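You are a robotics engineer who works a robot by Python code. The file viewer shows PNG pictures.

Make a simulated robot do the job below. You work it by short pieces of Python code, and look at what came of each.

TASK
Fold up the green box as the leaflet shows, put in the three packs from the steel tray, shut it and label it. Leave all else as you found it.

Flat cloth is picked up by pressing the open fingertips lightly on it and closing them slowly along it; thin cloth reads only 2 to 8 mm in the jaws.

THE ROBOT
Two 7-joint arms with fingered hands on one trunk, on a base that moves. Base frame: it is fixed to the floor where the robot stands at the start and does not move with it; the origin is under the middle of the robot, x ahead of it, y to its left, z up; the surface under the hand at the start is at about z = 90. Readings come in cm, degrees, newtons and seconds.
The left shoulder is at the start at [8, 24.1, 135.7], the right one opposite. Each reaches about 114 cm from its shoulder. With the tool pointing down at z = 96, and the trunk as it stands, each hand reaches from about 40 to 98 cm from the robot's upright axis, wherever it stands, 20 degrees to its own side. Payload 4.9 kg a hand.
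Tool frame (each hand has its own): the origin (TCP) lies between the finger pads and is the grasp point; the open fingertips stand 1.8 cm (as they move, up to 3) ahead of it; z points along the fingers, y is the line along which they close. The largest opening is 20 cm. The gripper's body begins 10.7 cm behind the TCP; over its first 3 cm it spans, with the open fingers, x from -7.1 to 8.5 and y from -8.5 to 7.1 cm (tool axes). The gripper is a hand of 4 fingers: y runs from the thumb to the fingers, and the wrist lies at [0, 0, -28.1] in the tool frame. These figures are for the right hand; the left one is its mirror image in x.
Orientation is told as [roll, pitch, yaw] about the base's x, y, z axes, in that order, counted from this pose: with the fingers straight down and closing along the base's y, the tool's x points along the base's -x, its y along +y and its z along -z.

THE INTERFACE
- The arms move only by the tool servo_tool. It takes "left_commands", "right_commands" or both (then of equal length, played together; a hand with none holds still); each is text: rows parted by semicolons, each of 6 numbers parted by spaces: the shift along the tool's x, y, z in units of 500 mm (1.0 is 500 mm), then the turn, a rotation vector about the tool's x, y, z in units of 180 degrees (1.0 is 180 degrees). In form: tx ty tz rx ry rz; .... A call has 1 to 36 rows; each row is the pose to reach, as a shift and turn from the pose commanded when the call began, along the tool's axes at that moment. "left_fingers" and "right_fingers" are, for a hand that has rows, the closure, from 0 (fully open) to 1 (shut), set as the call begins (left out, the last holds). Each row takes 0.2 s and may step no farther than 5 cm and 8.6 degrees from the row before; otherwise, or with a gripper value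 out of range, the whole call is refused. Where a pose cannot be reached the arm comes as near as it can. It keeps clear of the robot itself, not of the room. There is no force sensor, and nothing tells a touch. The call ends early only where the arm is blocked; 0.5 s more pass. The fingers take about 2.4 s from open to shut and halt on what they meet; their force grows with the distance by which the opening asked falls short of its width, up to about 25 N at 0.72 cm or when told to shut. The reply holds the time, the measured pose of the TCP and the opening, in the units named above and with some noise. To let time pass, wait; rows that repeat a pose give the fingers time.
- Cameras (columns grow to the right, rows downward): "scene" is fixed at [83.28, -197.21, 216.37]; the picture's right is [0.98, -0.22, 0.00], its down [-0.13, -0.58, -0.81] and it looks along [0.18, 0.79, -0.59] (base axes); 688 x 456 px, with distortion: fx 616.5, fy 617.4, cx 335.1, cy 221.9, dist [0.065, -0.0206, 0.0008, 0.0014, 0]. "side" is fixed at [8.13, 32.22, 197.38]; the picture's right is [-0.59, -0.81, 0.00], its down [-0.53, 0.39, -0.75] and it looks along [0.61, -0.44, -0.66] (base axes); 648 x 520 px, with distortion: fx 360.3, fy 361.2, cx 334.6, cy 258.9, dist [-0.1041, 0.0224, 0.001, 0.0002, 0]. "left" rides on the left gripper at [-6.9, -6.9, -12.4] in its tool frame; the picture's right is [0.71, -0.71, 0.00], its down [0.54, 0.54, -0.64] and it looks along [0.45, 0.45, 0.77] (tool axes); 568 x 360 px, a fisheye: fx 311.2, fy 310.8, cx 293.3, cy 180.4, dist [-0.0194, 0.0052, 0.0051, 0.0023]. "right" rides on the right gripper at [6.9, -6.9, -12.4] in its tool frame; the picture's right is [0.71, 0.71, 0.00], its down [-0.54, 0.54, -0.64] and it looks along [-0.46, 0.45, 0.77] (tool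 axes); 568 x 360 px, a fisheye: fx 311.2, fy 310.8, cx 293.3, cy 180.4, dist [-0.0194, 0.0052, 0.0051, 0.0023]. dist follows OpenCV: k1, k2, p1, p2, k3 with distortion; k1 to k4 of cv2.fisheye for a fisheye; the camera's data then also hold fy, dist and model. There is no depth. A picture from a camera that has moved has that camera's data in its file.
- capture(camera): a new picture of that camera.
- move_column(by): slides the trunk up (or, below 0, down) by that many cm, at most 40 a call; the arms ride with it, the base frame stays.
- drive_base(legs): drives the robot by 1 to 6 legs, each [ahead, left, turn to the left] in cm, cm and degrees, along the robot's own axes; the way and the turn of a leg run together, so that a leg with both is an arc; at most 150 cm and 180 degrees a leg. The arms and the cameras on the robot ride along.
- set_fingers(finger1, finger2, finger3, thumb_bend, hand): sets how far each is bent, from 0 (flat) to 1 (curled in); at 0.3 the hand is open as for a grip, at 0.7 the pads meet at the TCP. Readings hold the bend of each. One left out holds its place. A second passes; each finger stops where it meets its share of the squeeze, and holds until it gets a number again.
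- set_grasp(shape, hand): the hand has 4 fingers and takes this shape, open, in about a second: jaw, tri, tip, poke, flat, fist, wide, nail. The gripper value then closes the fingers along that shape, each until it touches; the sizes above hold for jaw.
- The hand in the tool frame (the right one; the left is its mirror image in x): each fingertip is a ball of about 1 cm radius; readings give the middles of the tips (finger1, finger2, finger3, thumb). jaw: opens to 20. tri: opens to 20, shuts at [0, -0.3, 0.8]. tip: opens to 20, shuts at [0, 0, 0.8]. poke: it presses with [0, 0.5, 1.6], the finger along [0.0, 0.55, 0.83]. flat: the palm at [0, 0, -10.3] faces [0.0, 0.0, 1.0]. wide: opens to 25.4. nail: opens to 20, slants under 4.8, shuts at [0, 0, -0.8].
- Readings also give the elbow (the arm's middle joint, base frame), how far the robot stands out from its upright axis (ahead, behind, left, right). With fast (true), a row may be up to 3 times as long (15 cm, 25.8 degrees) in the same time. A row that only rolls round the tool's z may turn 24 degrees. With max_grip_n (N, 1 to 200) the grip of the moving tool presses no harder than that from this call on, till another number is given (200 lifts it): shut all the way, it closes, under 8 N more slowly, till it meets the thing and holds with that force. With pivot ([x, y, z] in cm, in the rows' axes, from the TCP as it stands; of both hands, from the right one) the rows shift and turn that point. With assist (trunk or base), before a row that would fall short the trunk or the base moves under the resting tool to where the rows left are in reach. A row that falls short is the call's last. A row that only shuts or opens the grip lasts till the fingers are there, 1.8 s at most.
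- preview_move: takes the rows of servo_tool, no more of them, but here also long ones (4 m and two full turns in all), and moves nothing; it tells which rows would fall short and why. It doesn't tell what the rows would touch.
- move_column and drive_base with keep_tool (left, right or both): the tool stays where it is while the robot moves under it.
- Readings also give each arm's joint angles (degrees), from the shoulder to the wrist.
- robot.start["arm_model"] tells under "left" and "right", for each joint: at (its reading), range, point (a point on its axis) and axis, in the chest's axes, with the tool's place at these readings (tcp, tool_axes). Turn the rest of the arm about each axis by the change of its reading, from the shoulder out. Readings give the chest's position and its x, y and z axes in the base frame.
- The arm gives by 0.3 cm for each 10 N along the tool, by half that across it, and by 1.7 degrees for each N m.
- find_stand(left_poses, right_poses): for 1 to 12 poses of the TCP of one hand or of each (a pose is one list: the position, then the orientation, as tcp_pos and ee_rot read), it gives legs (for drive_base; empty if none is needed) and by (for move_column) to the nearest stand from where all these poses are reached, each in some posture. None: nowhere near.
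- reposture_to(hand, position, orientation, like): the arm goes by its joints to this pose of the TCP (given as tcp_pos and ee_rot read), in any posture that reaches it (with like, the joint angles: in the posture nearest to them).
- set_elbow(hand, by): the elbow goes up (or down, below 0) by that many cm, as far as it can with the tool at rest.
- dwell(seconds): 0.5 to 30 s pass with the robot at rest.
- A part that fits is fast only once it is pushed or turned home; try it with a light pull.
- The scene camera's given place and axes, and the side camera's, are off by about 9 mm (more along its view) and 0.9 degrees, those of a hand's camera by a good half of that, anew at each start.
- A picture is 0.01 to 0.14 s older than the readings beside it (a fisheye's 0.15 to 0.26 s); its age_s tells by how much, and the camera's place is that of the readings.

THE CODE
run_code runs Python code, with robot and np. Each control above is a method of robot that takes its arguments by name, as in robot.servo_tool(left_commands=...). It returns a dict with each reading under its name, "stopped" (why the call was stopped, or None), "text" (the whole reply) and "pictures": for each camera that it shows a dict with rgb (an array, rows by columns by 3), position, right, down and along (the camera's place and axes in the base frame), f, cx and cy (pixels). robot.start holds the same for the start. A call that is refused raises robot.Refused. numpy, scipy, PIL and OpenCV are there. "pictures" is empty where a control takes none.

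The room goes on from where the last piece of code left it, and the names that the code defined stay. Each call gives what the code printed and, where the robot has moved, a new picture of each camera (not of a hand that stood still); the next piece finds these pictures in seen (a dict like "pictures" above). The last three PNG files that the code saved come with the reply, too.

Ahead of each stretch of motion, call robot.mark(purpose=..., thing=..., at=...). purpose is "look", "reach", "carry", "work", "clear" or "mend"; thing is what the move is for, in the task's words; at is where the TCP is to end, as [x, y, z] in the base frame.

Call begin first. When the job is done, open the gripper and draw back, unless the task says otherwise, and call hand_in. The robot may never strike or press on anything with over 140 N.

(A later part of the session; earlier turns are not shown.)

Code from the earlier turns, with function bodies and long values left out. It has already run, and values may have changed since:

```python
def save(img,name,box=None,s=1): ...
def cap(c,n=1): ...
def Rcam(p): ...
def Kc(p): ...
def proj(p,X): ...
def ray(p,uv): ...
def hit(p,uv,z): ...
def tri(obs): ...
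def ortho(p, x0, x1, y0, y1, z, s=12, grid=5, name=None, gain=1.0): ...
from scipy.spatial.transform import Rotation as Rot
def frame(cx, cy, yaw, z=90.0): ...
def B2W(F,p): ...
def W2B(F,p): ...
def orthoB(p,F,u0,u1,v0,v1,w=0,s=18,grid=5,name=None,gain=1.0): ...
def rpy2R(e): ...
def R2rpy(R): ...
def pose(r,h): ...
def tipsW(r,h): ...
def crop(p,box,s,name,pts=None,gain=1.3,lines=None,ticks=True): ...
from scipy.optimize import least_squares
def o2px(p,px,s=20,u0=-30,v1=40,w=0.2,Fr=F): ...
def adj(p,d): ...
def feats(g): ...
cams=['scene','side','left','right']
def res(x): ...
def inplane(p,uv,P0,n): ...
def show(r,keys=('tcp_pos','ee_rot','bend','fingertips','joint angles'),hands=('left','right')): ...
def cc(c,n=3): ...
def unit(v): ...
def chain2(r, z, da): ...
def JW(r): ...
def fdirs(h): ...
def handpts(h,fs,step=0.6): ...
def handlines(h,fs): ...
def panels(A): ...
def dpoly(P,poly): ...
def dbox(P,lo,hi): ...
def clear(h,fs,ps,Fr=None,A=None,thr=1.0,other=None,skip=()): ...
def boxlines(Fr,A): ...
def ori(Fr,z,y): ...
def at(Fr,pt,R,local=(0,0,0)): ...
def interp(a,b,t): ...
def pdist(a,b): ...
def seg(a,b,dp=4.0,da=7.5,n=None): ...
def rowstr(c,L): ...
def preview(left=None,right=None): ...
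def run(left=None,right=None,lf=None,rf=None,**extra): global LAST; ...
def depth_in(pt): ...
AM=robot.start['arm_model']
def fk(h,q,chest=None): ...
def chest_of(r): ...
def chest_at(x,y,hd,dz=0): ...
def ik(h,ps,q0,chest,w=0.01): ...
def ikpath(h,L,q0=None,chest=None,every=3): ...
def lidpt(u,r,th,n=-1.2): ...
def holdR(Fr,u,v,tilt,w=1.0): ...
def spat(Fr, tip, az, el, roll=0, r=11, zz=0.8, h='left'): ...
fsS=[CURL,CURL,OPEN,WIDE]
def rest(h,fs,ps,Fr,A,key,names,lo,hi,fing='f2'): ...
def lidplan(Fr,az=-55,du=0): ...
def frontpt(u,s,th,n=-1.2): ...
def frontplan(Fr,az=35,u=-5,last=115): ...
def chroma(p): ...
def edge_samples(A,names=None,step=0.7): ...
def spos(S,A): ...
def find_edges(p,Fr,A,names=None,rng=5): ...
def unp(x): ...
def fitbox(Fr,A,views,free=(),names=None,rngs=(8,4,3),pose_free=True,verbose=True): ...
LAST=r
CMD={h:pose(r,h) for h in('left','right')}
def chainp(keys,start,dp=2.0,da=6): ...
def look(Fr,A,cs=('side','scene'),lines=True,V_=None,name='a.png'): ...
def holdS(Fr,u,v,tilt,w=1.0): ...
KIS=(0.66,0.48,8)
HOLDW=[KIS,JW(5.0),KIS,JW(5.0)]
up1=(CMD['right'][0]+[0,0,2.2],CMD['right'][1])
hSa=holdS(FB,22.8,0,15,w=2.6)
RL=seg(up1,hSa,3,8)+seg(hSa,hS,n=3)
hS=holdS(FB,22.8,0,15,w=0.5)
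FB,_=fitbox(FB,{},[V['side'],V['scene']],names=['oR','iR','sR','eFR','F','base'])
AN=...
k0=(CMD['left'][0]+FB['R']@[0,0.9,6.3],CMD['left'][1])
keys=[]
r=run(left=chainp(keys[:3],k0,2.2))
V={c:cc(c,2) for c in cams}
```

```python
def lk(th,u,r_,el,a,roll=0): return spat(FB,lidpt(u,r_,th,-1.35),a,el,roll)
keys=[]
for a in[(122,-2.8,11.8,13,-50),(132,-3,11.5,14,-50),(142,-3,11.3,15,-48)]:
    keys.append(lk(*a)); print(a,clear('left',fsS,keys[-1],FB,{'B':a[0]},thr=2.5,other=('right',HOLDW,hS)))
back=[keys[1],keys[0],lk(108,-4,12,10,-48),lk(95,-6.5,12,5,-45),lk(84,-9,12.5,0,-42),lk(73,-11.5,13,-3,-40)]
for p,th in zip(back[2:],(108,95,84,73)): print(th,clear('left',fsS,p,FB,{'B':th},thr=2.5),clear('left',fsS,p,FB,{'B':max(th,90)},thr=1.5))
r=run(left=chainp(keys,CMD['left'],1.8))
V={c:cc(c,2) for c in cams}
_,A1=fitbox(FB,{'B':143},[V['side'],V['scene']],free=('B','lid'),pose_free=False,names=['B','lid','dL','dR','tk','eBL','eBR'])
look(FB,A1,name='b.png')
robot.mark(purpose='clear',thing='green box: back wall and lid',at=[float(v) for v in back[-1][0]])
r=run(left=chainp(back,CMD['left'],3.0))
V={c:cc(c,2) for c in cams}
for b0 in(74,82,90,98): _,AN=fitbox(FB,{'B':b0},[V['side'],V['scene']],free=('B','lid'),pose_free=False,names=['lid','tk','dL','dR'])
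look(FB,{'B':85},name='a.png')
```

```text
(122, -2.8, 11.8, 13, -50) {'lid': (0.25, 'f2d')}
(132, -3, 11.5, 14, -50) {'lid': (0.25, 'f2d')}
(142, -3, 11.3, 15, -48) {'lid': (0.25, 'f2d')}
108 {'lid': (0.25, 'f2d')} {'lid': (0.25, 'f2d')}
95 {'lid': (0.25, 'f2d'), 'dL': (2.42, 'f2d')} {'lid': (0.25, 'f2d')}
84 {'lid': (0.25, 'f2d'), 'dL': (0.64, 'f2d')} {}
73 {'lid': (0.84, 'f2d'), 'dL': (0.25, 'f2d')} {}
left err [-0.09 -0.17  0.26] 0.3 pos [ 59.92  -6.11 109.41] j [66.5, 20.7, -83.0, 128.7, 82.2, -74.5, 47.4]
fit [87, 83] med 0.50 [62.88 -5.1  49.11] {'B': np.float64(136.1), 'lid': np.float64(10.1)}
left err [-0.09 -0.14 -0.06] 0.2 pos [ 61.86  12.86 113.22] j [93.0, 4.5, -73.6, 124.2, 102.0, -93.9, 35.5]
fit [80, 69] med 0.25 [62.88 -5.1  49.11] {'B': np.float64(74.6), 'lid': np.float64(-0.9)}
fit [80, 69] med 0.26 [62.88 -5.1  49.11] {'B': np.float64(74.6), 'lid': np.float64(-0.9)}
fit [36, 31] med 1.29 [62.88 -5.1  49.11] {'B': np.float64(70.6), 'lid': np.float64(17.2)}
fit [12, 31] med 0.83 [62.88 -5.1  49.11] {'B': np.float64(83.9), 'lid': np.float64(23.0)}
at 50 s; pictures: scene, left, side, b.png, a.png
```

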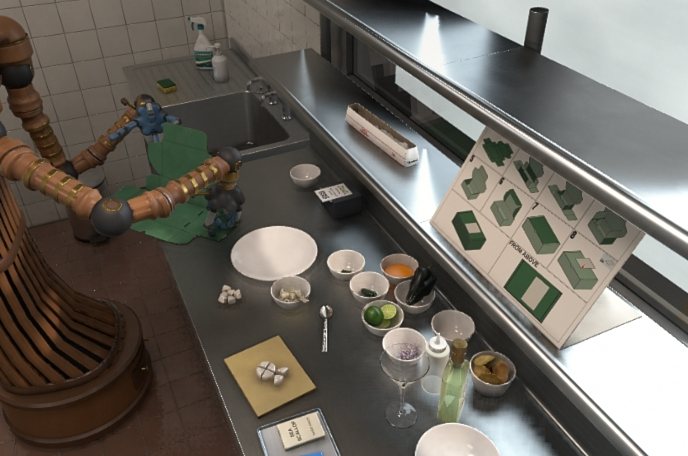

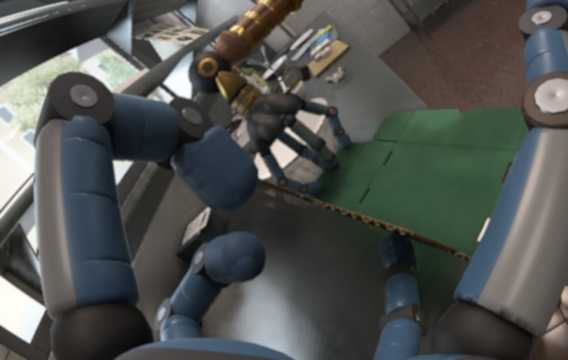

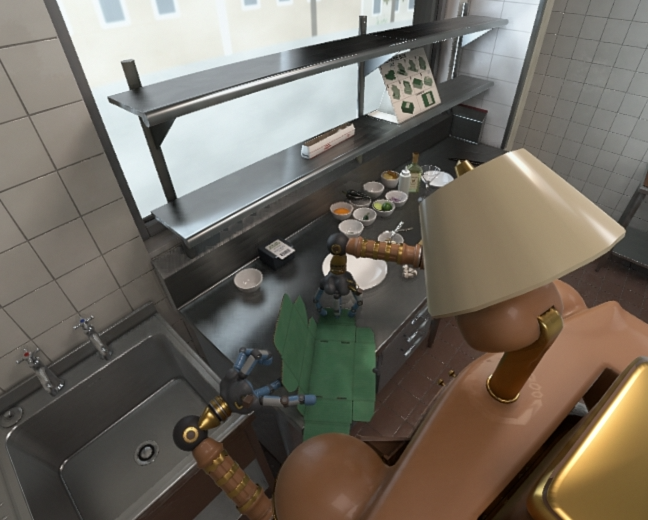

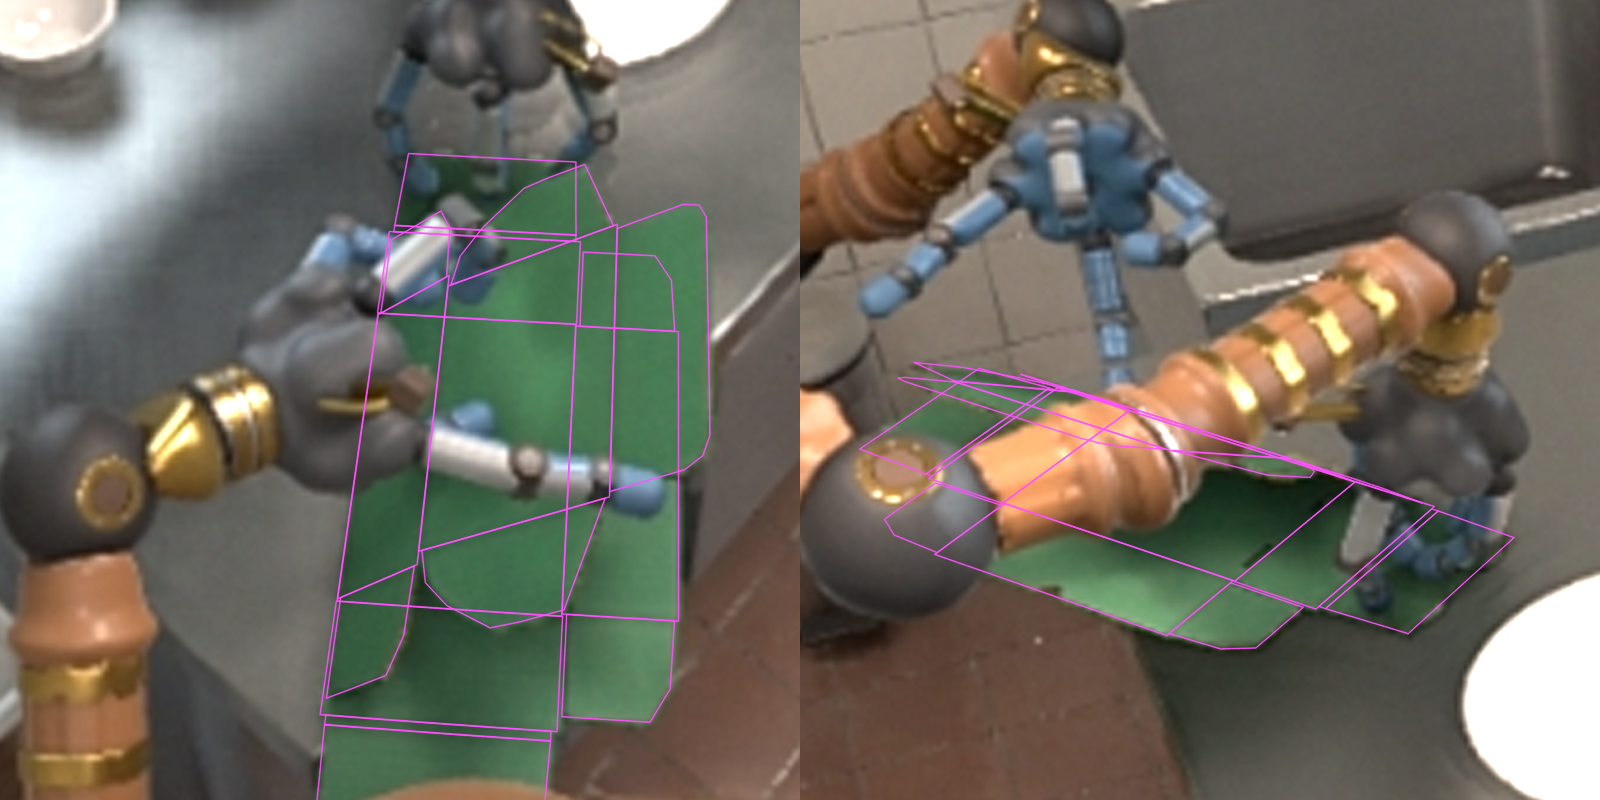

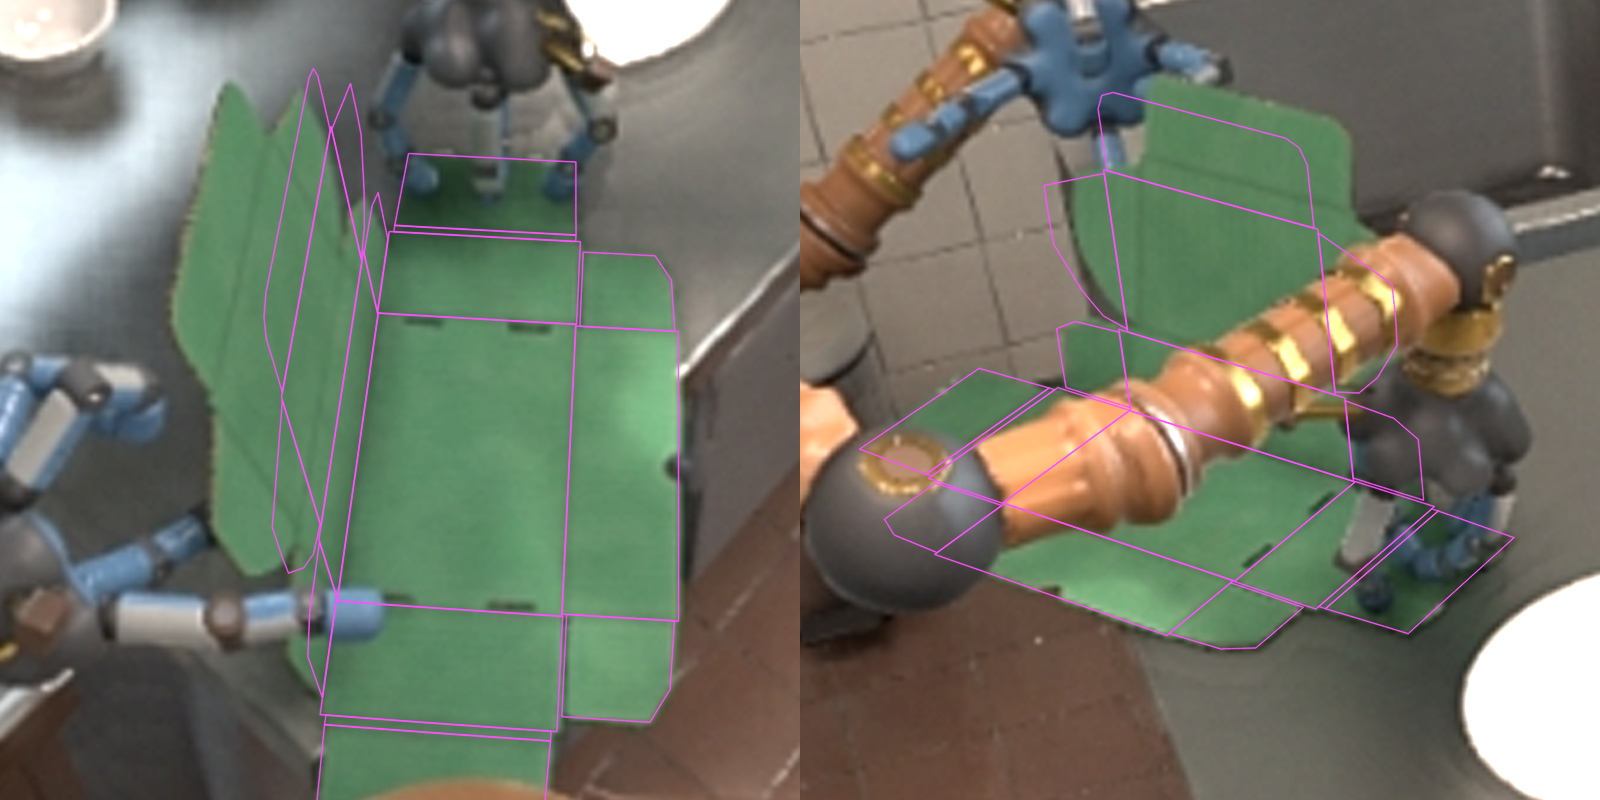

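```python
_,AN=fitbox(FB,{'B':74},[V['side'],V['scene']],free=('B','lid','dL','dR','tk'),pose_free=False)
print(W2B(FB,tipsW(LAST,'left'))[2],clear('left',fsS,pose(LAST,'left'),FB,AN,thr=2))
crop(V['left'],(330,180,490,320),6,'a.png',None,2.5)
print(LAST['text'])
```

```text
fit [183, 211] med 0.29 [62.88 -5.1  49.11] {'B': np.float64(73.9), 'lid': np.float64(-0.5), 'dL': np.float64(2.8), 'dR': np.float64(0.4), 'tk': np.float64(2.1)}
[-11.4   11.95  12.33] {'lid': (0.81, 'f2d'), 'dL': (0.33, 'f2d')}
clock: 49.9
left_tcp_pos: [61.86, 12.86, 113.22]
left_ee_rot: [178.1, -86.9, 101.2]
left_gripper_width: 13.75
left_shape: fingers
left_bend: [0.75, 0.75, 0.31, 0.1]
left_fingertips: [[-3.59, 0.0, -3.91], [-0.02, 3.38, -3.88], [10.65, -0.04, 0.9], [0.02, -14.68, -1.53]]
left_joint angles: [93.0, 4.5, -73.6, 124.2, 102.0, -93.9, 35.5]
left_elbow: [22.55, 29.97, 91.28]
right_tcp_pos: [80.41, -20.14, 92.21]
right_ee_rot: [-0.3, 14.7, -40.9]
right_gripper_width: 3.32
right_shape: fingers
right_bend: [0.72, 0.54, 0.72, 0.54]
right_fingertips: [[0.72, -0.02, 0.48], [0.03, 5.06, 0.72], [-0.59, -0.02, 0.47], [0.02, -4.86, 0.67]]
right_joint angles: [43.8, 69.3, -87.2, 85.9, 83.7, -93.2, -7.2]
right_elbow: [52.29, -49.34, 120.18]
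left joints allow a turn about the tool's z of: [200.0, -140.0]
trunk travel left (down, up): [-37.5, 46.5]
robot x, y, heading: [10.83, 1.14, 0.3]
stands out: [81.2, 30.0, 44.4, 59.1]
chest position: [11.21, 1.1, 135.71]
chest axes: [[1.0, 0.0002, -0.003], [-0.0002, 1.0, 0.0], [0.003, 0.0, 1.0]]
at 50 s; pictures: a.png
```

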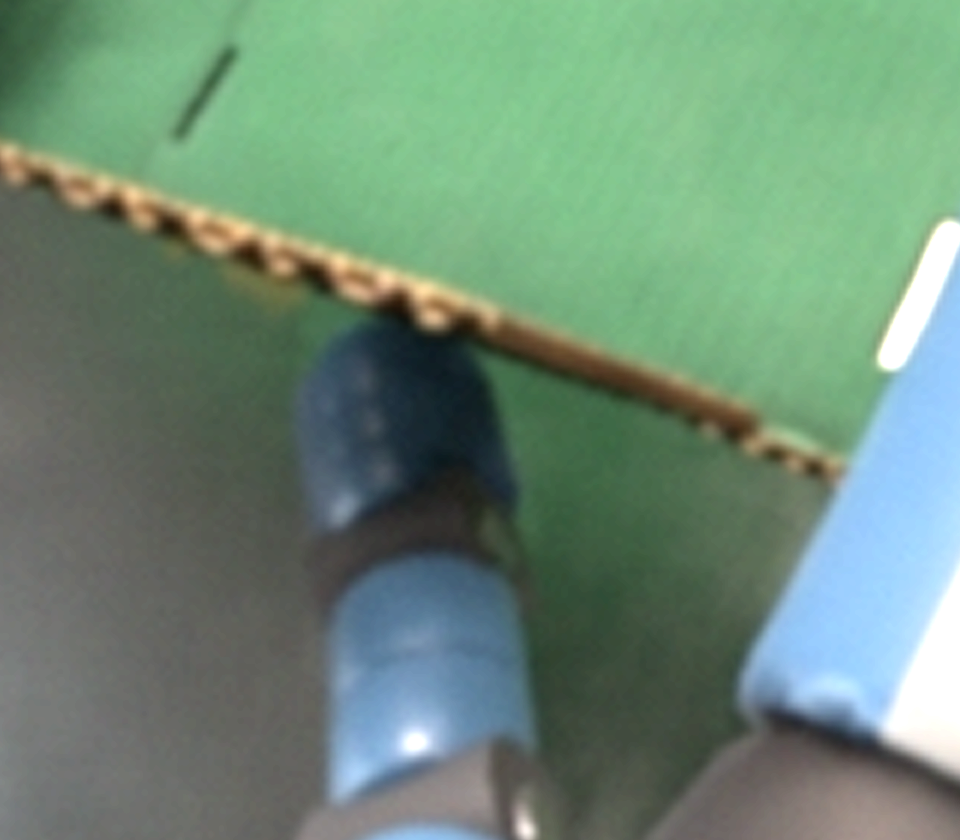

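```python
back=[lk(64,-12,13.5,0,-32),lk(54,-12.5,14,0,-28),lk(45,-12.8,14.5,0,-25)]
for p,th in zip(back,(64,54,45)): print(th,clear('left',fsS,p,FB,{'B':th},thr=2.5))
print(preview(left=chainp(back,CMD['left'],2.0)))
robot.mark(purpose='clear',thing='green box: back wall and lid',at=[float(v) for v in back[-1][0]])
r=run(left=chainp(back,CMD['left'],2.0))
V={c:cc(c,2) for c in cams}
for b0 in(46,54,62,70): _,AN=fitbox(FB,{'B':b0},[V['side'],V['scene']],free=('B','lid'),pose_free=False,names=['lid','tk','dL','dR'])
look(FB,{'B':60},name='a.png')
```

```text
64 {'lid': (1.23, 'f2d'), 'dL': (0.25, 'f2d')}
54 {'lid': (1.65, 'f2d'), 'dL': (0.25, 'f2d')}
45 {'lid': (1.92, 'f2d'), 'dL': (0.25, 'f2d')}
every row is in reach
left fingertips at the last pose, as now bent (base frame): [[63.1, 21.3, 114.1], [66.3, 22.6, 110.6], [65.1, 16.9, 100.0], [50.7, 13.0, 110.6]]
left err [-0.12 -0.09 -0.06] 0.4 pos [ 64.74  17.76 110.54] j [89.4, -5.0, -58.7, 126.5, 90.5, -97.7, 34.0]
fit [88, 74] med 0.32 [62.88 -5.1  49.11] {'B': np.float64(59.9), 'lid': np.float64(-1.0)}
fit [88, 74] med 0.32 [62.88 -5.1  49.11] {'B': np.float64(59.9), 'lid': np.float64(-1.0)}
fit [88, 74] med 0.32 [62.88 -5.1  49.11] {'B': np.float64(59.9), 'lid': np.float64(-1.1)}
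fit [88, 74] med 0.32 [62.88 -5.1  49.11] {'B': np.float64(60.0), 'lid': np.float64(-1.1)}
at 52 s; pictures: scene, left, side, a.png
```

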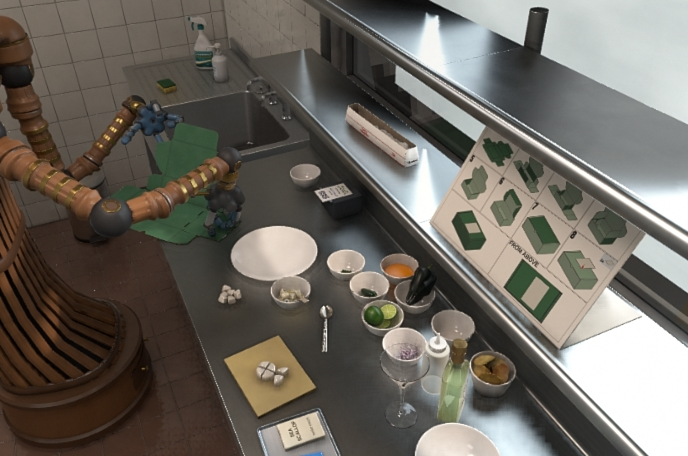

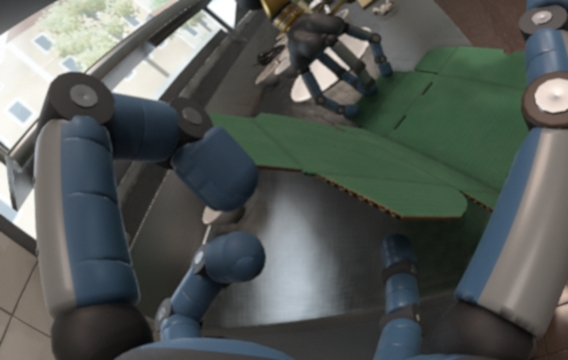

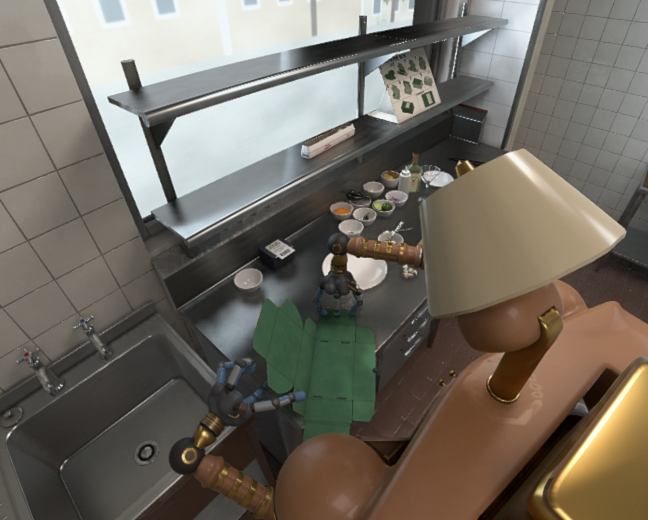

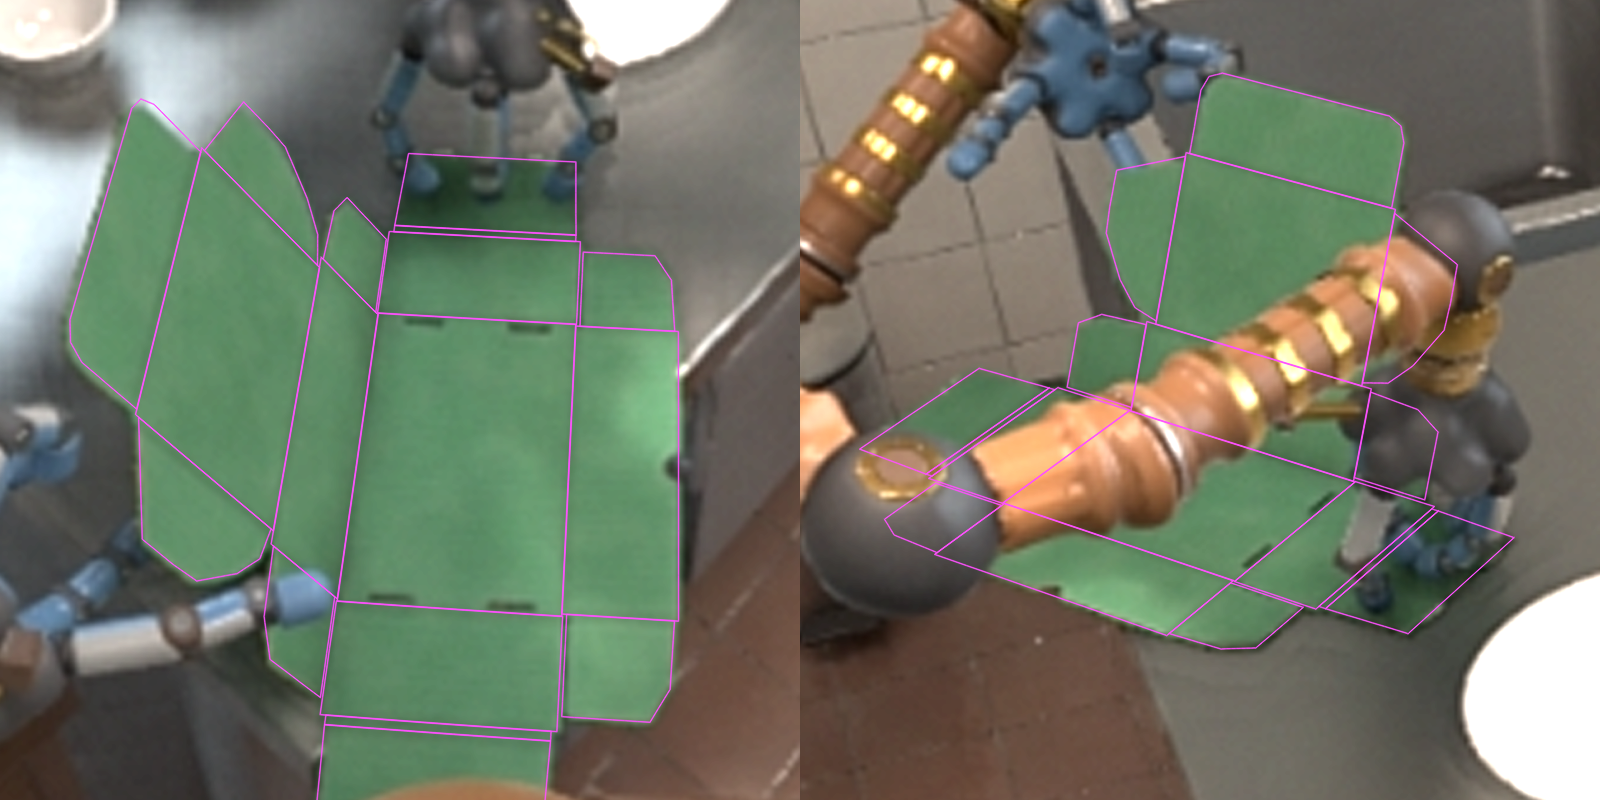

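```python
AN={'B':59.5}
lo=spat(FB,[-23.5,15,12],-12,5); ru=(CMD['right'][0]+FB['R']@[1.0,-2,5],CMD['right'][1])
LL=seg(CMD['left'],lo,2.5,5)
for p in LL: print(clear('left',fsS,p,FB,AN,thr=2))
robot.mark(purpose='clear',thing='green box',at=[float(v) for v in lo[0]])
r=run(left=LL,right=seg(CMD['right'],(CMD['right'][0]+[0,0,2],CMD['right'][1]),n=2)+seg((CMD['right'][0]+[0,0,2],CMD['right'][1]),ru,n=2))
def arc_leg(cur,tgt):
    th=tgt[2]-cur[2]; a=np.radians(cur[2]+th/2); d=np.array(tgt[:2])-cur[:2]
    k=np.sinc(np.radians(th)/2/np.pi); return [float((d[0]*np.cos(a)+d[1]*np.sin(a))/k),float((-d[0]*np.sin(a)+d[1]*np.cos(a))/k),float(th)]
def ride(ps,cur,leg,t):
    th=np.radians(leg[2])*t; a=np.radians(cur[2])+th/2; k=np.sinc(th/2/np.pi)*t
    o=np.array([cur[0]+k*(leg[0]*np.cos(a)-leg[1]*np.sin(a)),cur[1]+k*(leg[0]*np.sin(a)+leg[1]*np.cos(a)),0]); Rz=Rot.from_euler('z',th).as_matrix()
    return o+Rz@(ps[0]-[cur[0],cur[1],0]),Rz@ps[1]
cur=np.array(r['robot x, y, heading']); tg=B2W(FB,[0,-68,0]); leg=arc_leg(cur,[tg[0],tg[1],FB['yaw']]); print(tg,leg)
for t in np.linspace(0,1,7):
    a,b=ride(CMD['left'],cur,leg,t),ride(CMD['right'],cur,leg,t)
    print(W2B(FB,a[0]),clear('left',fsS,a,FB,AN,thr=4),W2B(FB,b[0]),clear('right',HOLDW,b,FB,AN,thr=3))
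```

```text
{}
{}
{}
{}
{}
left err [ 0.06 -0.12  0.13] 0.1 pos [ 55.09  21.37 113.46] j [78.6, -16.2, -29.3, 146.0, 89.4, -108.4, 41.8]
right err [-0.12  0.04 -0.  ] 0.2 pos [ 79.61 -22.38  96.57] j [46.6, 71.7, -85.0, 89.3, 86.2, -96.3, -6.4]
[ 18.36 -56.51  90.3 ] [-17.782111689571714, -57.23342215755053, 48.81172096124038]
[-23.34  14.97  23.03] {} [24.08 -2.06  6.27] {}
[-25.13   8.55  23.03] {} [24.22 -1.59  6.27] {}
[-25.99   1.95  23.03] {} [24.3  -1.11  6.27] {}
[-25.91  -4.71  23.03] {} [24.31 -0.62  6.27] {}
[-24.89 -11.3   23.03] {} [24.24 -0.14  6.27] {}
[-22.95 -17.67  23.03] {} [24.11  0.33  6.27] {}
[-20.12 -23.7   23.03] {} [23.92  0.78  6.27] {}
at 54 s; pictures: scene, right, left, side
```

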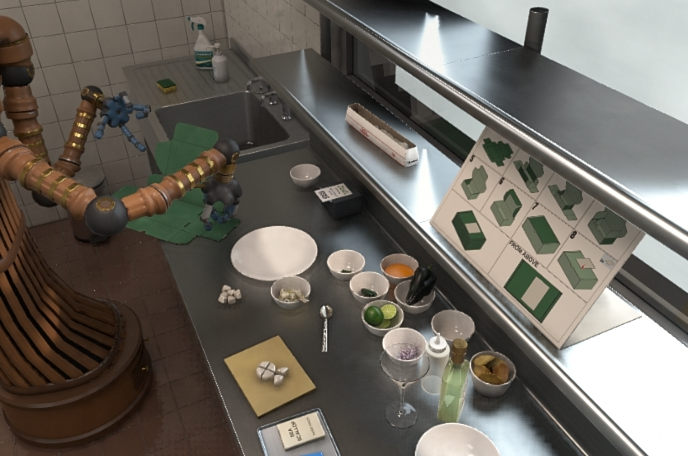

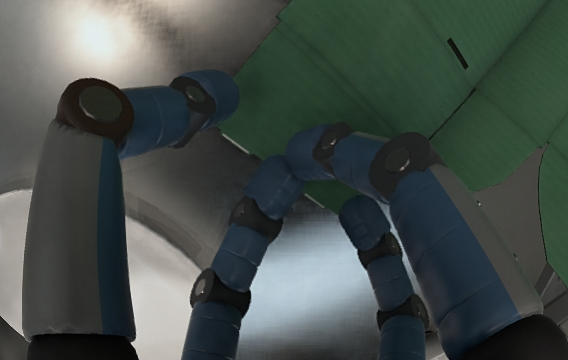

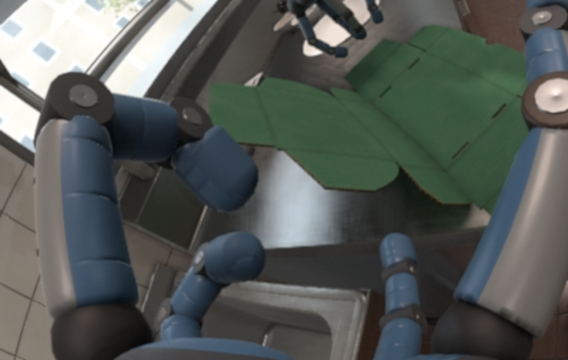

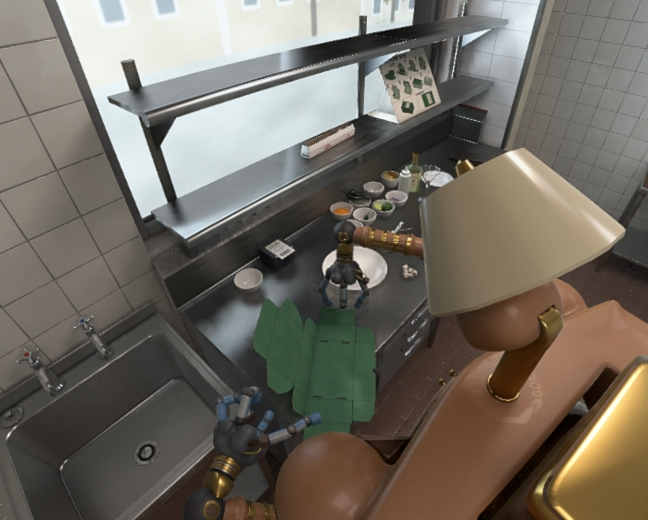

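```python
hB=holdR(FB,5,1.5,0,w=0.45)
robot.mark(purpose='reach',thing='green box: front wall',at=[float(v) for v in hB[0]])
r=robot.drive_base(legs=[leg]); LAST=r; show(r,keys=('tcp_pos','ee_rot','joint angles','fingertips')); print(r['robot x, y, heading'],r['chest position'])
CMD={h:pose(r,h) for h in('left','right')}
V={c:cc(c,3) for c in cams}
FB,AN=fitbox(FB,AN,[V['side'],V['scene']],free=('B','lid'))
fitbox(FB,AN,[V['left']]); fitbox(FB,AN,[V['right']])
look(FB,AN)
crop(V['left'],(0,0,568,360),2,'b.png',None,1.6,boxlines(FB,AN))
```

```text
t 57.3 stopped None
left ('tcp_pos', [31.32, -8.5, 113.34]) ('ee_rot', [0.2, -85.1, -3.6]) ('joint angles', [78.6, -16.4, -29.2, 145.9, 89.3, -108.4, 41.6]) ('fingertips', [[-3.59, 0.0, -3.91], [-0.02, 3.38, -3.88], [10.65, -0.04, 0.9], [0.02, -14.68, -1.53]])
right ('tcp_pos', [80.46, -18.16, 96.52]) ('ee_rot', [-0.1, 14.8, 8.5]) ('joint angles', [46.5, 71.7, -85.0, 89.2, 86.2, -96.3, -6.3]) ('fingertips', [[0.72, -0.02, 0.48], [0.05, 4.98, 0.76], [-0.59, -0.02, 0.47], [0.04, -5.0, 0.73]])
[18.28, -55.43, 49.8] [18.28, -55.17, 135.8]
fit [237, 223] med 0.23 [62.71 -5.12 49.23] {'B': np.float64(58.9), 'lid': np.float64(-0.1)}
fit [210] med 0.42 [62.68 -4.94 49.91] {}
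fit [34] med 0.78 [62.85 -4.99 48.96] {}
at 57 s; pictures: scene, right, left, side, a.png, b.png
```

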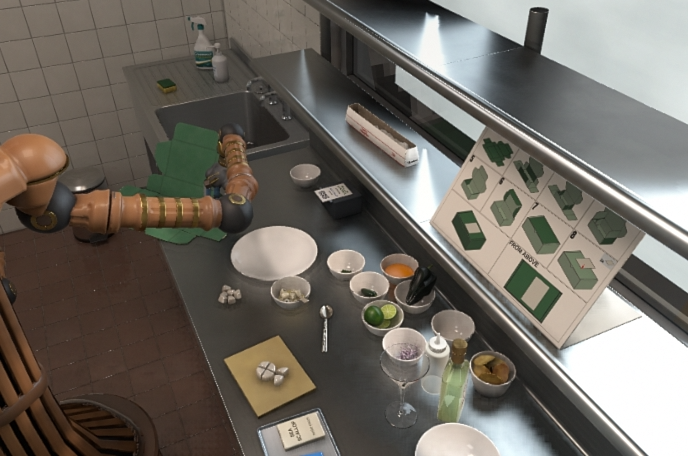

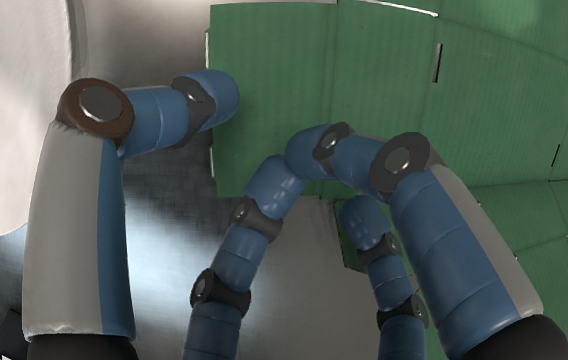

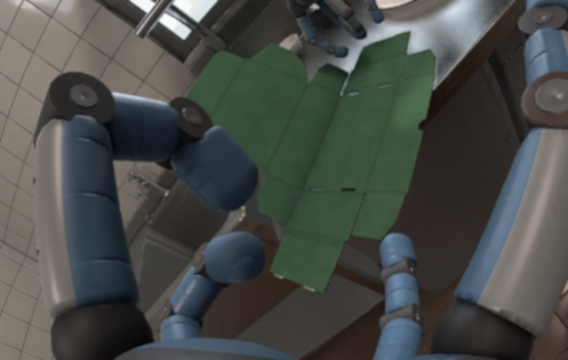

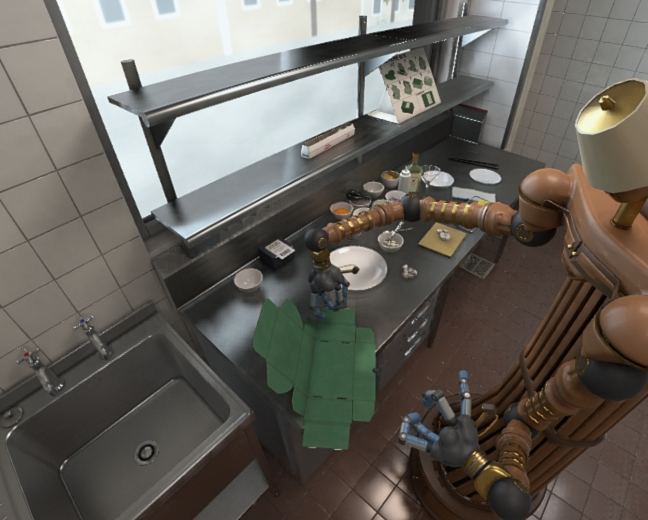

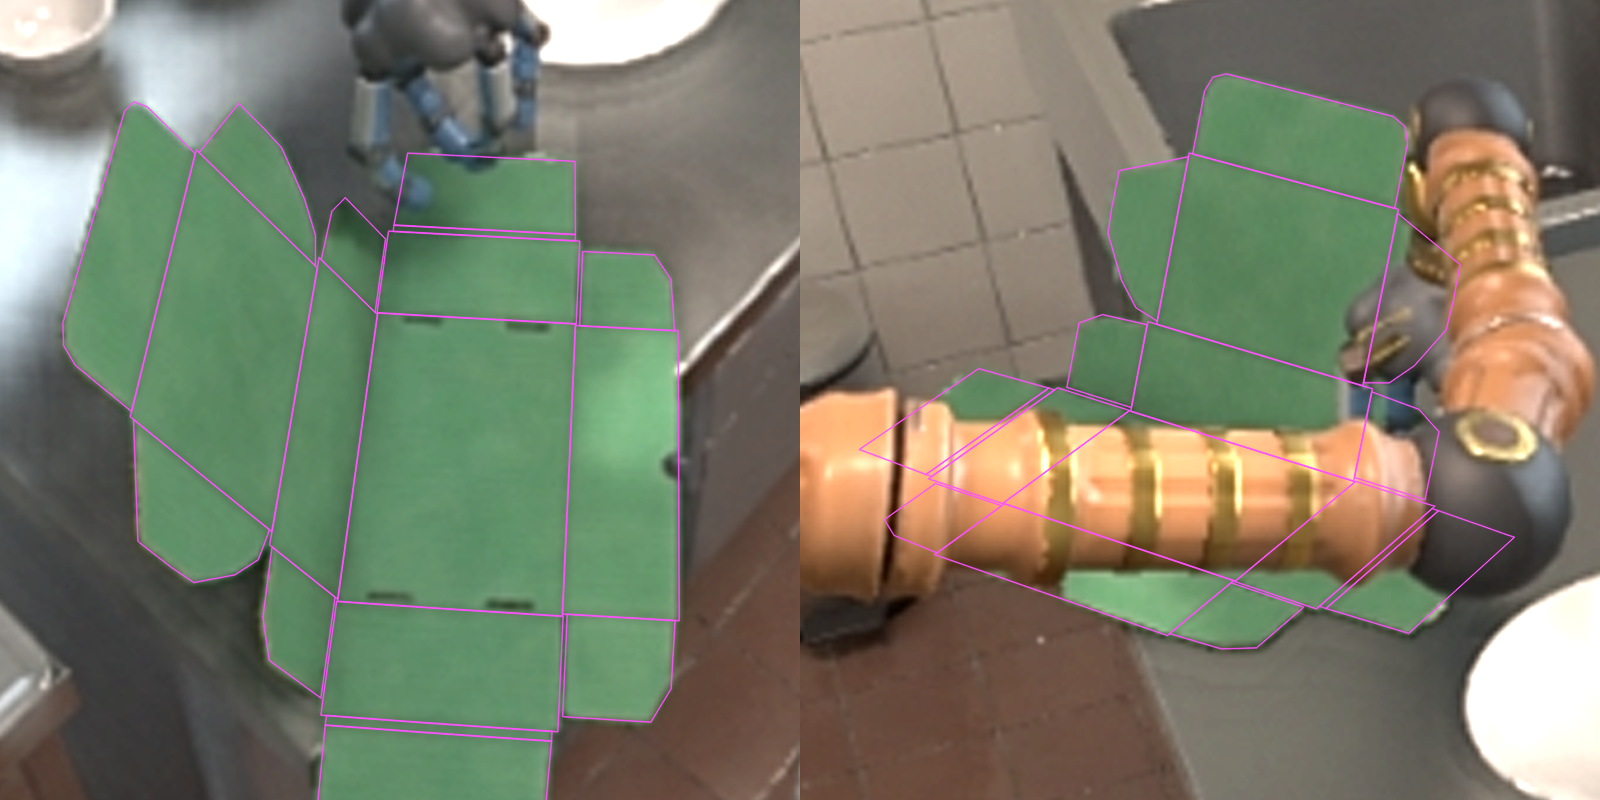

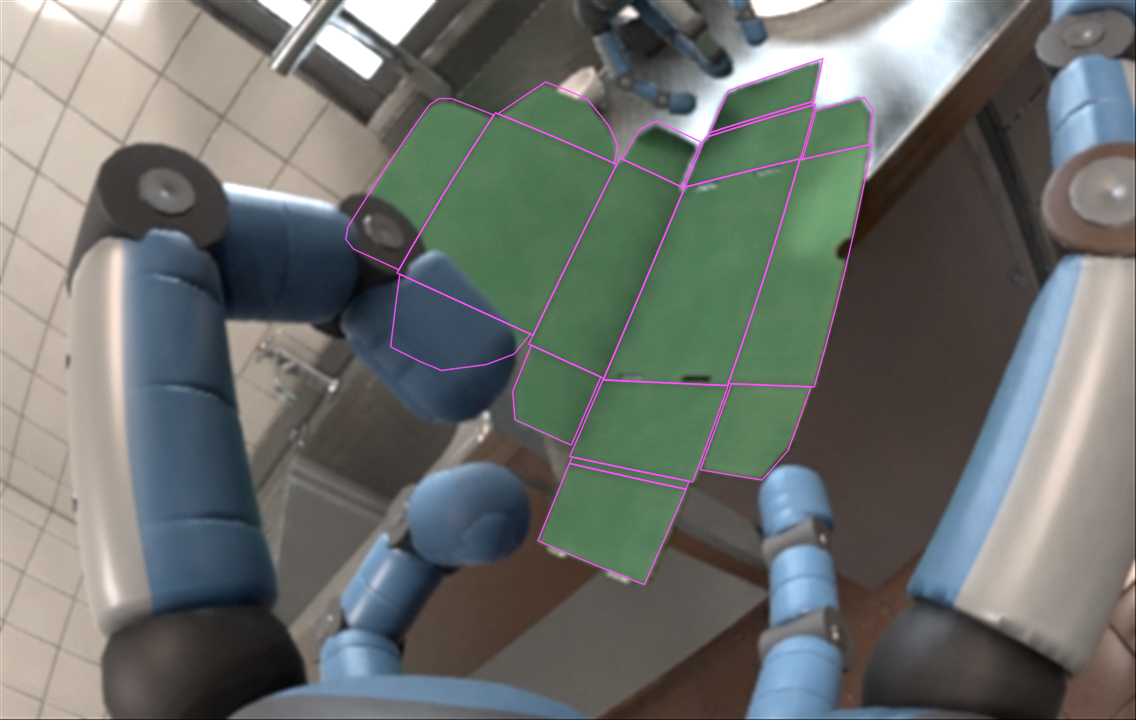

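```python
AN={'B':59}
hB=holdR(FB,4.8,1.5,0,w=0.45); hBa=holdR(FB,4.8,1.3,0,w=2.5); hBm=holdR(FB,14,-0.5,5,w=5)
RL=chainp([hBm,hBa],CMD['right'],3.5,7.5)+seg(hBa,hB,n=3)
for p in RL: print(clear('right',HOLDW,p,FB,AN,thr=1.5),end=' ')
print()
uF=-6.5
e2=[spat(FB,[-11,-20,3],45,10),spat(FB,[-8.5,-16.5,-2.4],50,10),spat(FB,[uF,-12.3,-2.9],50,10)]
u2=[spat(FB,frontpt(uF,5.1,th,-1.35),50-th*0.08,10) for th in np.linspace(0,125,11)]
for p in e2: print(clear('left',fsS,p,FB,AN,thr=2))
th=0
for p in u2:
    th,k,lb,b=rest('left',fsS,p,FB,AN,'F',['F','eFL'],0,th+25)
    print(th,k,lb,b,clear('left',fsS,p,FB,{**AN,'F':th},thr=2,other=('right',HOLDW,hB)),'| R',clear('right',HOLDW,hB,FB,{**AN,'F':th},thr=1.5,skip=('base','oR','counter')))
LL=chainp(e2[:1],CMD['left'],3.5,6)+chainp(e2[1:],e2[0],2.5)
print(len(LL),len(RL),preview(left=LL+u2,right=RL))
ikpath('left',LL+u2,every=5)
```

```text
{} {} {} {} {} {} {} {} {} {'base': (1.4, 'f1d')} {'counter': (0.97, 'f1d'), 'base': (0.72, 'f1d'), 'oR': (1.16, 'f3d')} {'counter': (0.28, 'f1d'), 'base': (0.03, 'f1d'), 'oR': (0.66, 'f3d')} {'counter': (-0.4, 'f1d'), 'base': (-0.65, 'f1d'), 'oR': (0.32, 'f3d')} 
{}
{}
{'F': (0.39, 'f2m'), 'eFL': (1.26, 'f2m')}
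9.0 F f2m [ -9.  -15.2   0.3] {'F': (0.07, 'f2m'), 'eFL': (1.17, 'f2m')} | R {}
16.0 F f2m [ -8.8 -15.    1.1] {'F': (0.1, 'f2m'), 'eFL': (1.3, 'f2m')} | R {}
24.0 F f2m [ -8.5 -14.5   2. ] {'F': (0.12, 'f2m'), 'eFL': (1.4, 'f2m')} | R {}
36.0 F f2d [ -6.5 -12.    2. ] {'F': (0.12, 'f2d'), 'eFL': (1.64, 'f2m')} | R {}
48.0 F f2d [ -6.5 -11.4   3. ] {'F': (0.07, 'f2d'), 'eFL': (1.91, 'f2m')} | R {}
61.0 F f2d [ -6.5 -10.7   3.9] {'F': (0.12, 'f2d')} | R {}
73.0 F f2d [-6.5 -9.7  4.6] {'F': (0.07, 'f2d')} | R {}
86.0 F f2d [-6.5 -8.7  5. ] {'F': (0.12, 'f2d')} | R {}
98.0 F f2d [-6.5 -7.5  5.3] {'F': (0.07, 'f2d')} | R {}
111.0 F f2d [-6.5 -6.4  5.2] {'F': (0.12, 'f2d')} | R {'F': (0.75, 'f0p')}
123.0 F f2d [-6.5 -5.3  5. ] {'F': (0.07, 'f2d')} | R {'F': (-0.37, 'f0p')}
10 13 every row is in reach
left fingertips at the last pose, as now bent (base frame): [[52.3, -5.0, 110.3], [51.7, -1.6, 106.9], [54.5, -5.0, 95.6], [53.8, -19.7, 106.4]]
right fingertips at the last pose, as now bent (base frame): [[67.0, -7.7, 91.2], [63.7, -3.9, 90.9], [67.9, -6.6, 91.2], [71.2, -10.4, 90.9]]
0 [  76.  -21.  -31.  146.   82. -107.   37.] err 0.00 elbow [ 14. -43.  93.]
5 [ 67. -40. -35. 142.  58. -92.  17.] err 0.00 elbow [ 18. -56.  99.]
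10 [ 70. -39. -45. 134.  50. -81.  15.] err 0.00 elbow [ 20. -55.  99.]
15 [ 74. -32. -55. 136.  49. -86.  25.] err 0.00 elbow [ 19. -50.  96.]
20 [ 87. -19. -73. 129.  53. -84.  33.] err 0.00 elbow [ 17. -40.  93.]
at 57 s; pictures: scene, side
```

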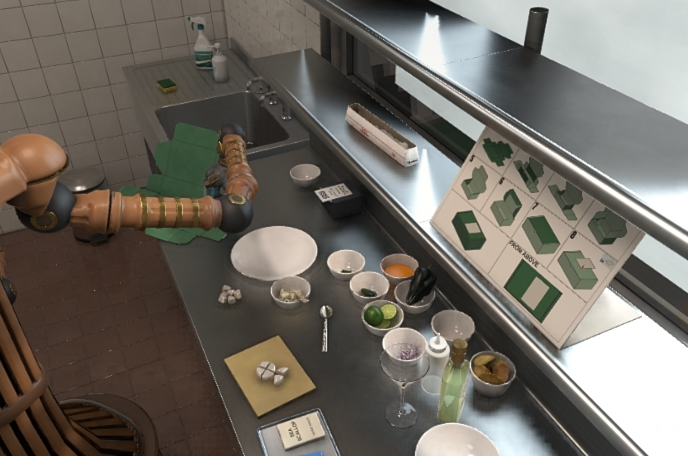

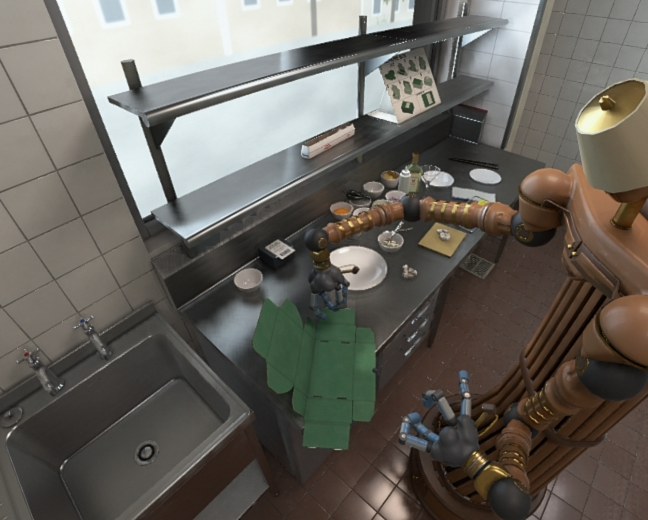

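```python
def torob(p,r=None):
    x,y,hd=(r or LAST)['robot x, y, heading']; return Rot.from_euler('z',-hd,degrees=True).apply(np.array(p)-[x,y,0])
print(torob(LAST['left_elbow']),torob(LAST['right_elbow']),torob(CMD['left'][0]-28.1*CMD['left'][1][:,2]))
def postures(h,ps,chest=None):
    chest=chest or chest_of(LAST); out=[]
    rs=np.random.RandomState(0); rg=np.array(AM[h]['range'])
    for i in range(25):
        q,e=ik(h,ps,rs.uniform(rg[:,0],rg[:,1])*0.8,chest,w=0.002)
        if e<0.1: out.append((np.round(q),np.round(torob(fk(h,q,chest)[2][3]))))
    for q,e in sorted(out,key=lambda t:t[1][2]): print(q,e)
postures('left',e2[1])
```

```text
[ 8.34 14.95 92.06] [ 39.88 -52.16 122.01] [ 27.49  42.75 115.74]
[  5. -28.  -3. 137.  58. -51.  34.] [-10.  23.  94.]
[  3. -28.  -1. 137.  58. -51.  35.] [-10.  23.  94.]
[-13. -29.   9. 137.  57. -44.  40.] [-10.  29.  95.]
[  12.  -29.   -7.  137. -121.   55. -149.] [-10.  20.  95.]
[ 28. -30. -17. 137.  59. -62.  26.] [-9. 14. 95.]
[ -27.  -30.   18.  137. -126.   37. -133.] [-9. 34. 95.]
[ -10.  -29.    7.  137. -123.   45. -141.] [-10.  28.  95.]
[-14. -29.  10. 137.  57. -43.  41.] [-10.  29.  95.]
[  9. -28.  -5. 137.  59. -53.  32.] [-10.  21.  95.]
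[-27. -30.  18. 137.  54. -37.  47.] [-9. 34. 95.]
[-26. -30.  17. 137.  54. -38.  46.] [-9. 34. 95.]
[-28. -31.  18. 137.  54. -37.  47.] [-9. 34. 95.]
[ -39.  -33.   25.  137. -130.   32. -125.] [-8. 39. 96.]
[ 45. -34. -27. 137.  58. -71.  20.] [-7.  7. 97.]
[-60. -40.  34. 137.  31. -22.  81.] [-3. 48. 99.]
[ 59. -39. -33. 137.  56. -79.  15.] [-4.  1. 99.]
[ 71. -45. -38. 137.  54. -88.   8.] [  1.  -4. 102.]
[ 103.   49. -141.  137.   -9.  -18.  128.] [  3.  56. 104.]
[-80. -51.  40. 137. 164.  19. -43.] [  5.  57. 105.]
[ -87.   58.  140.  137.   45. -106.   -7.] [ 12. -12. 110.]
[-101.  -66.   39.  137.  128.   34.    4.] [ 18.  62. 115.]
at 57 s; pictures: none, as the robot has not moved
```

```python
e2=[spat(FB,[-15,-21,7],25,32),spat(FB,[-8.6,-16.8,-1.5],45,33),spat(FB,[uF,-13.0,-2.6],45,33)]
u2=[spat(FB,frontpt(uF,5.6-0.5*min(th/50,1),th,-1.35),45-th*0.1,33-th*0.15) for th in np.linspace(0,120,11)]
for p in e2: print(clear('left',fsS,p,FB,AN,thr=2))
th=0
for p in u2:
    th,k,lb,b=rest('left',fsS,p,FB,AN,'F',['F','eFL'],0,th+25)
    print(th,k,lb,b,clear('left',fsS,p,FB,{**AN,'F':th},thr=2,other=('right',HOLDW,hB)))
def ik_elbow(h,ps,elb,q0,chest=None):
    chest=chest or chest_of(LAST); rg=np.array(AM[h]['range'])
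    def f(q):
        P,R,pt=fk(h,q,chest); return np.r_[P-ps[0],np.degrees(Rot.from_matrix(ps[1].T@R).as_rotvec())*.5,(torob(pt[3])-elb)*0.02]
    s=least_squares(f,np.clip(q0,rg[:,0]+1,rg[:,1]-1),bounds=(rg[:,0],rg[:,1])); return s.x,np.linalg.norm(s.fun[:6])
q0=np.array(LAST['left_joint angles'])
for elb in([10,55,105],[18,60,115],[5,45,98]):
    q,e=ik_elbow('left',e2[0],elb,[90,30,-90,135,60,-50,60]); print(np.round(q),e,torob(fk('left',q,chest_of(LAST))[2][3]))
    for t in(.25,.5,.75):
        P,R_,pt=fk('left',q0+(q-q0)*t,chest_of(LAST)); print('  ',W2B(FB,P+R_@[11,0,.8]),torob(pt[3]),clear('left',fsS,(P,R_),FB,AN,thr=4))
    ikpath('left',chainp(e2[1:],e2[0],4)+u2,q0=q,every=5)
```

```text
{}
{'F': (1.73, 'f2d')}
{'F': (-0.65, 'f2m'), 'eFL': (1.51, 'f2m')}
22.0 F f2m [ -8.8 -15.    2.1] {'F': (0.12, 'f2m'), 'eFL': (1.42, 'f2m')}
26.0 F f2m [ -8.7 -14.8   2.8] {'F': (0.12, 'f2m'), 'eFL': (1.52, 'f2m')}
32.0 F f2m [ -8.6 -14.4   3.4] {'F': (0.13, 'f2m'), 'eFL': (1.58, 'f2m')}
39.0 F f2m [ -8.4 -13.8   3.9] {'F': (0.13, 'f2m'), 'eFL': (1.57, 'f2m')}
47.0 F f2m [ -8.5 -13.2   4.7] {'F': (0.16, 'f2d'), 'eFL': (1.54, 'f2m')}
58.0 F f2d [ -6.5 -10.8   3.7] {'F': (0.07, 'f2d'), 'eFL': (1.71, 'f2m')}
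70.0 F f2d [ -6.5 -10.    4.4] {'F': (0.07, 'f2d'), 'eFL': (1.99, 'f2m')}
82.0 F f2d [-6.5 -9.   4.9] {'F': (0.07, 'f2d')}
94.0 F f2d [-6.5 -7.9  5.2] {'F': (0.07, 'f2d')}
106.0 F f2d [-6.5 -6.8  5.3] {'F': (0.07, 'f2d')}
118.0 F f2d [-6.5 -5.7  5.1] {'F': (0.07, 'f2d')}
[  92.   46. -101.  144.   71.  -64.   72.] 0.00048724443509540264 [ 10.75  55.79 104.04]
   [-21.27 -17.98  17.19] [10.99 25.91 91.07] {}
   [-18.28 -15.58  18.38] [12.53 36.86 93.01] {}
   [-15.36 -16.51  14.69] [12.41 47.02 97.43] {}
0 [  92.   42. -106.  144.   61.  -63.   77.] err 0.01 elbow [-16. -13. 102.]
5 [  88.   25. -112.  134.   31.  -64.   86.] err 0.00 elbow [ -5. -19.  95.]
10 [  86.   27. -105.  136.   42.  -61.   80.] err 0.00 elbow [ -6. -18.  95.]
15 [ 82.  30. -97. 129.  61. -51.  66.] err 0.00 elbow [ -7. -15.  97.]
16 [ 81.  30. -96. 127.  66. -49.  62.] err 0.00 elbow [ -7. -14.  97.]
[  87.   63. -106.  144.   71.  -45.   80.] 0.003063102443301445 [ 13.98  63.37 114.77]
   [-21.29 -16.56  19.1 ] [11.64 29.15 91.37] {}
   [-16.99 -13.94  20.93] [13.99 42.83 95.45] {}
   [-13.51 -15.53  16.17] [ 14.73  54.6  103.52] {}
0 [  86.   57. -108.  144.   59.  -49.   87.] err 0.01 elbow [-19.  -5. 111.]
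5 [  79.   36. -111.  134.   29.  -58.   99.] err 0.00 elbow [ -8. -12.  99.]
10 [  79.   40. -106.  136.   39.  -51.   94.] err 0.00 elbow [-10. -10. 101.]
15 [  77.   48. -103.  129.   58.  -34.   81.] err 0.01 elbow [-11.  -6. 105.]
16 [  76.   50. -104.  127.   63.  -30.   76.] err 0.01 elbow [-11.  -4. 106.]
[ 96.  29. -97. 144.  69. -81.  66.] 0.0033276916633039576 [ 9.45 45.7  96.43]
   [-20.93 -19.32  15.35] [10.5  22.77 91.03] {}
   [-18.72 -17.28  15.79] [11.68 30.77 91.58] {}
   [-16.34 -17.74  12.92] [11.31 38.52 93.42] {}
0 [  99.   27. -105.  144.   60.  -77.   68.] err 0.01 elbow [-10. -20.  96.]
5 [ 100.   16. -119.  134.   31.  -69.   76.] err 0.00 elbow [ -2. -25.  92.]
10 [  99.   13. -110.  136.   43.  -71.   68.] err 0.00 elbow [ -1. -26.  92.]
15 [103.  -5. -98. 129.  55. -83.  45.] err 0.02 elbow [ 11. -32.  91.]
16 [107.  -8. -99. 127.  57. -85.  41.] err 0.01 elbow [ 13. -33.  92.]
at 57 s; pictures: none, as the robot has not moved
```

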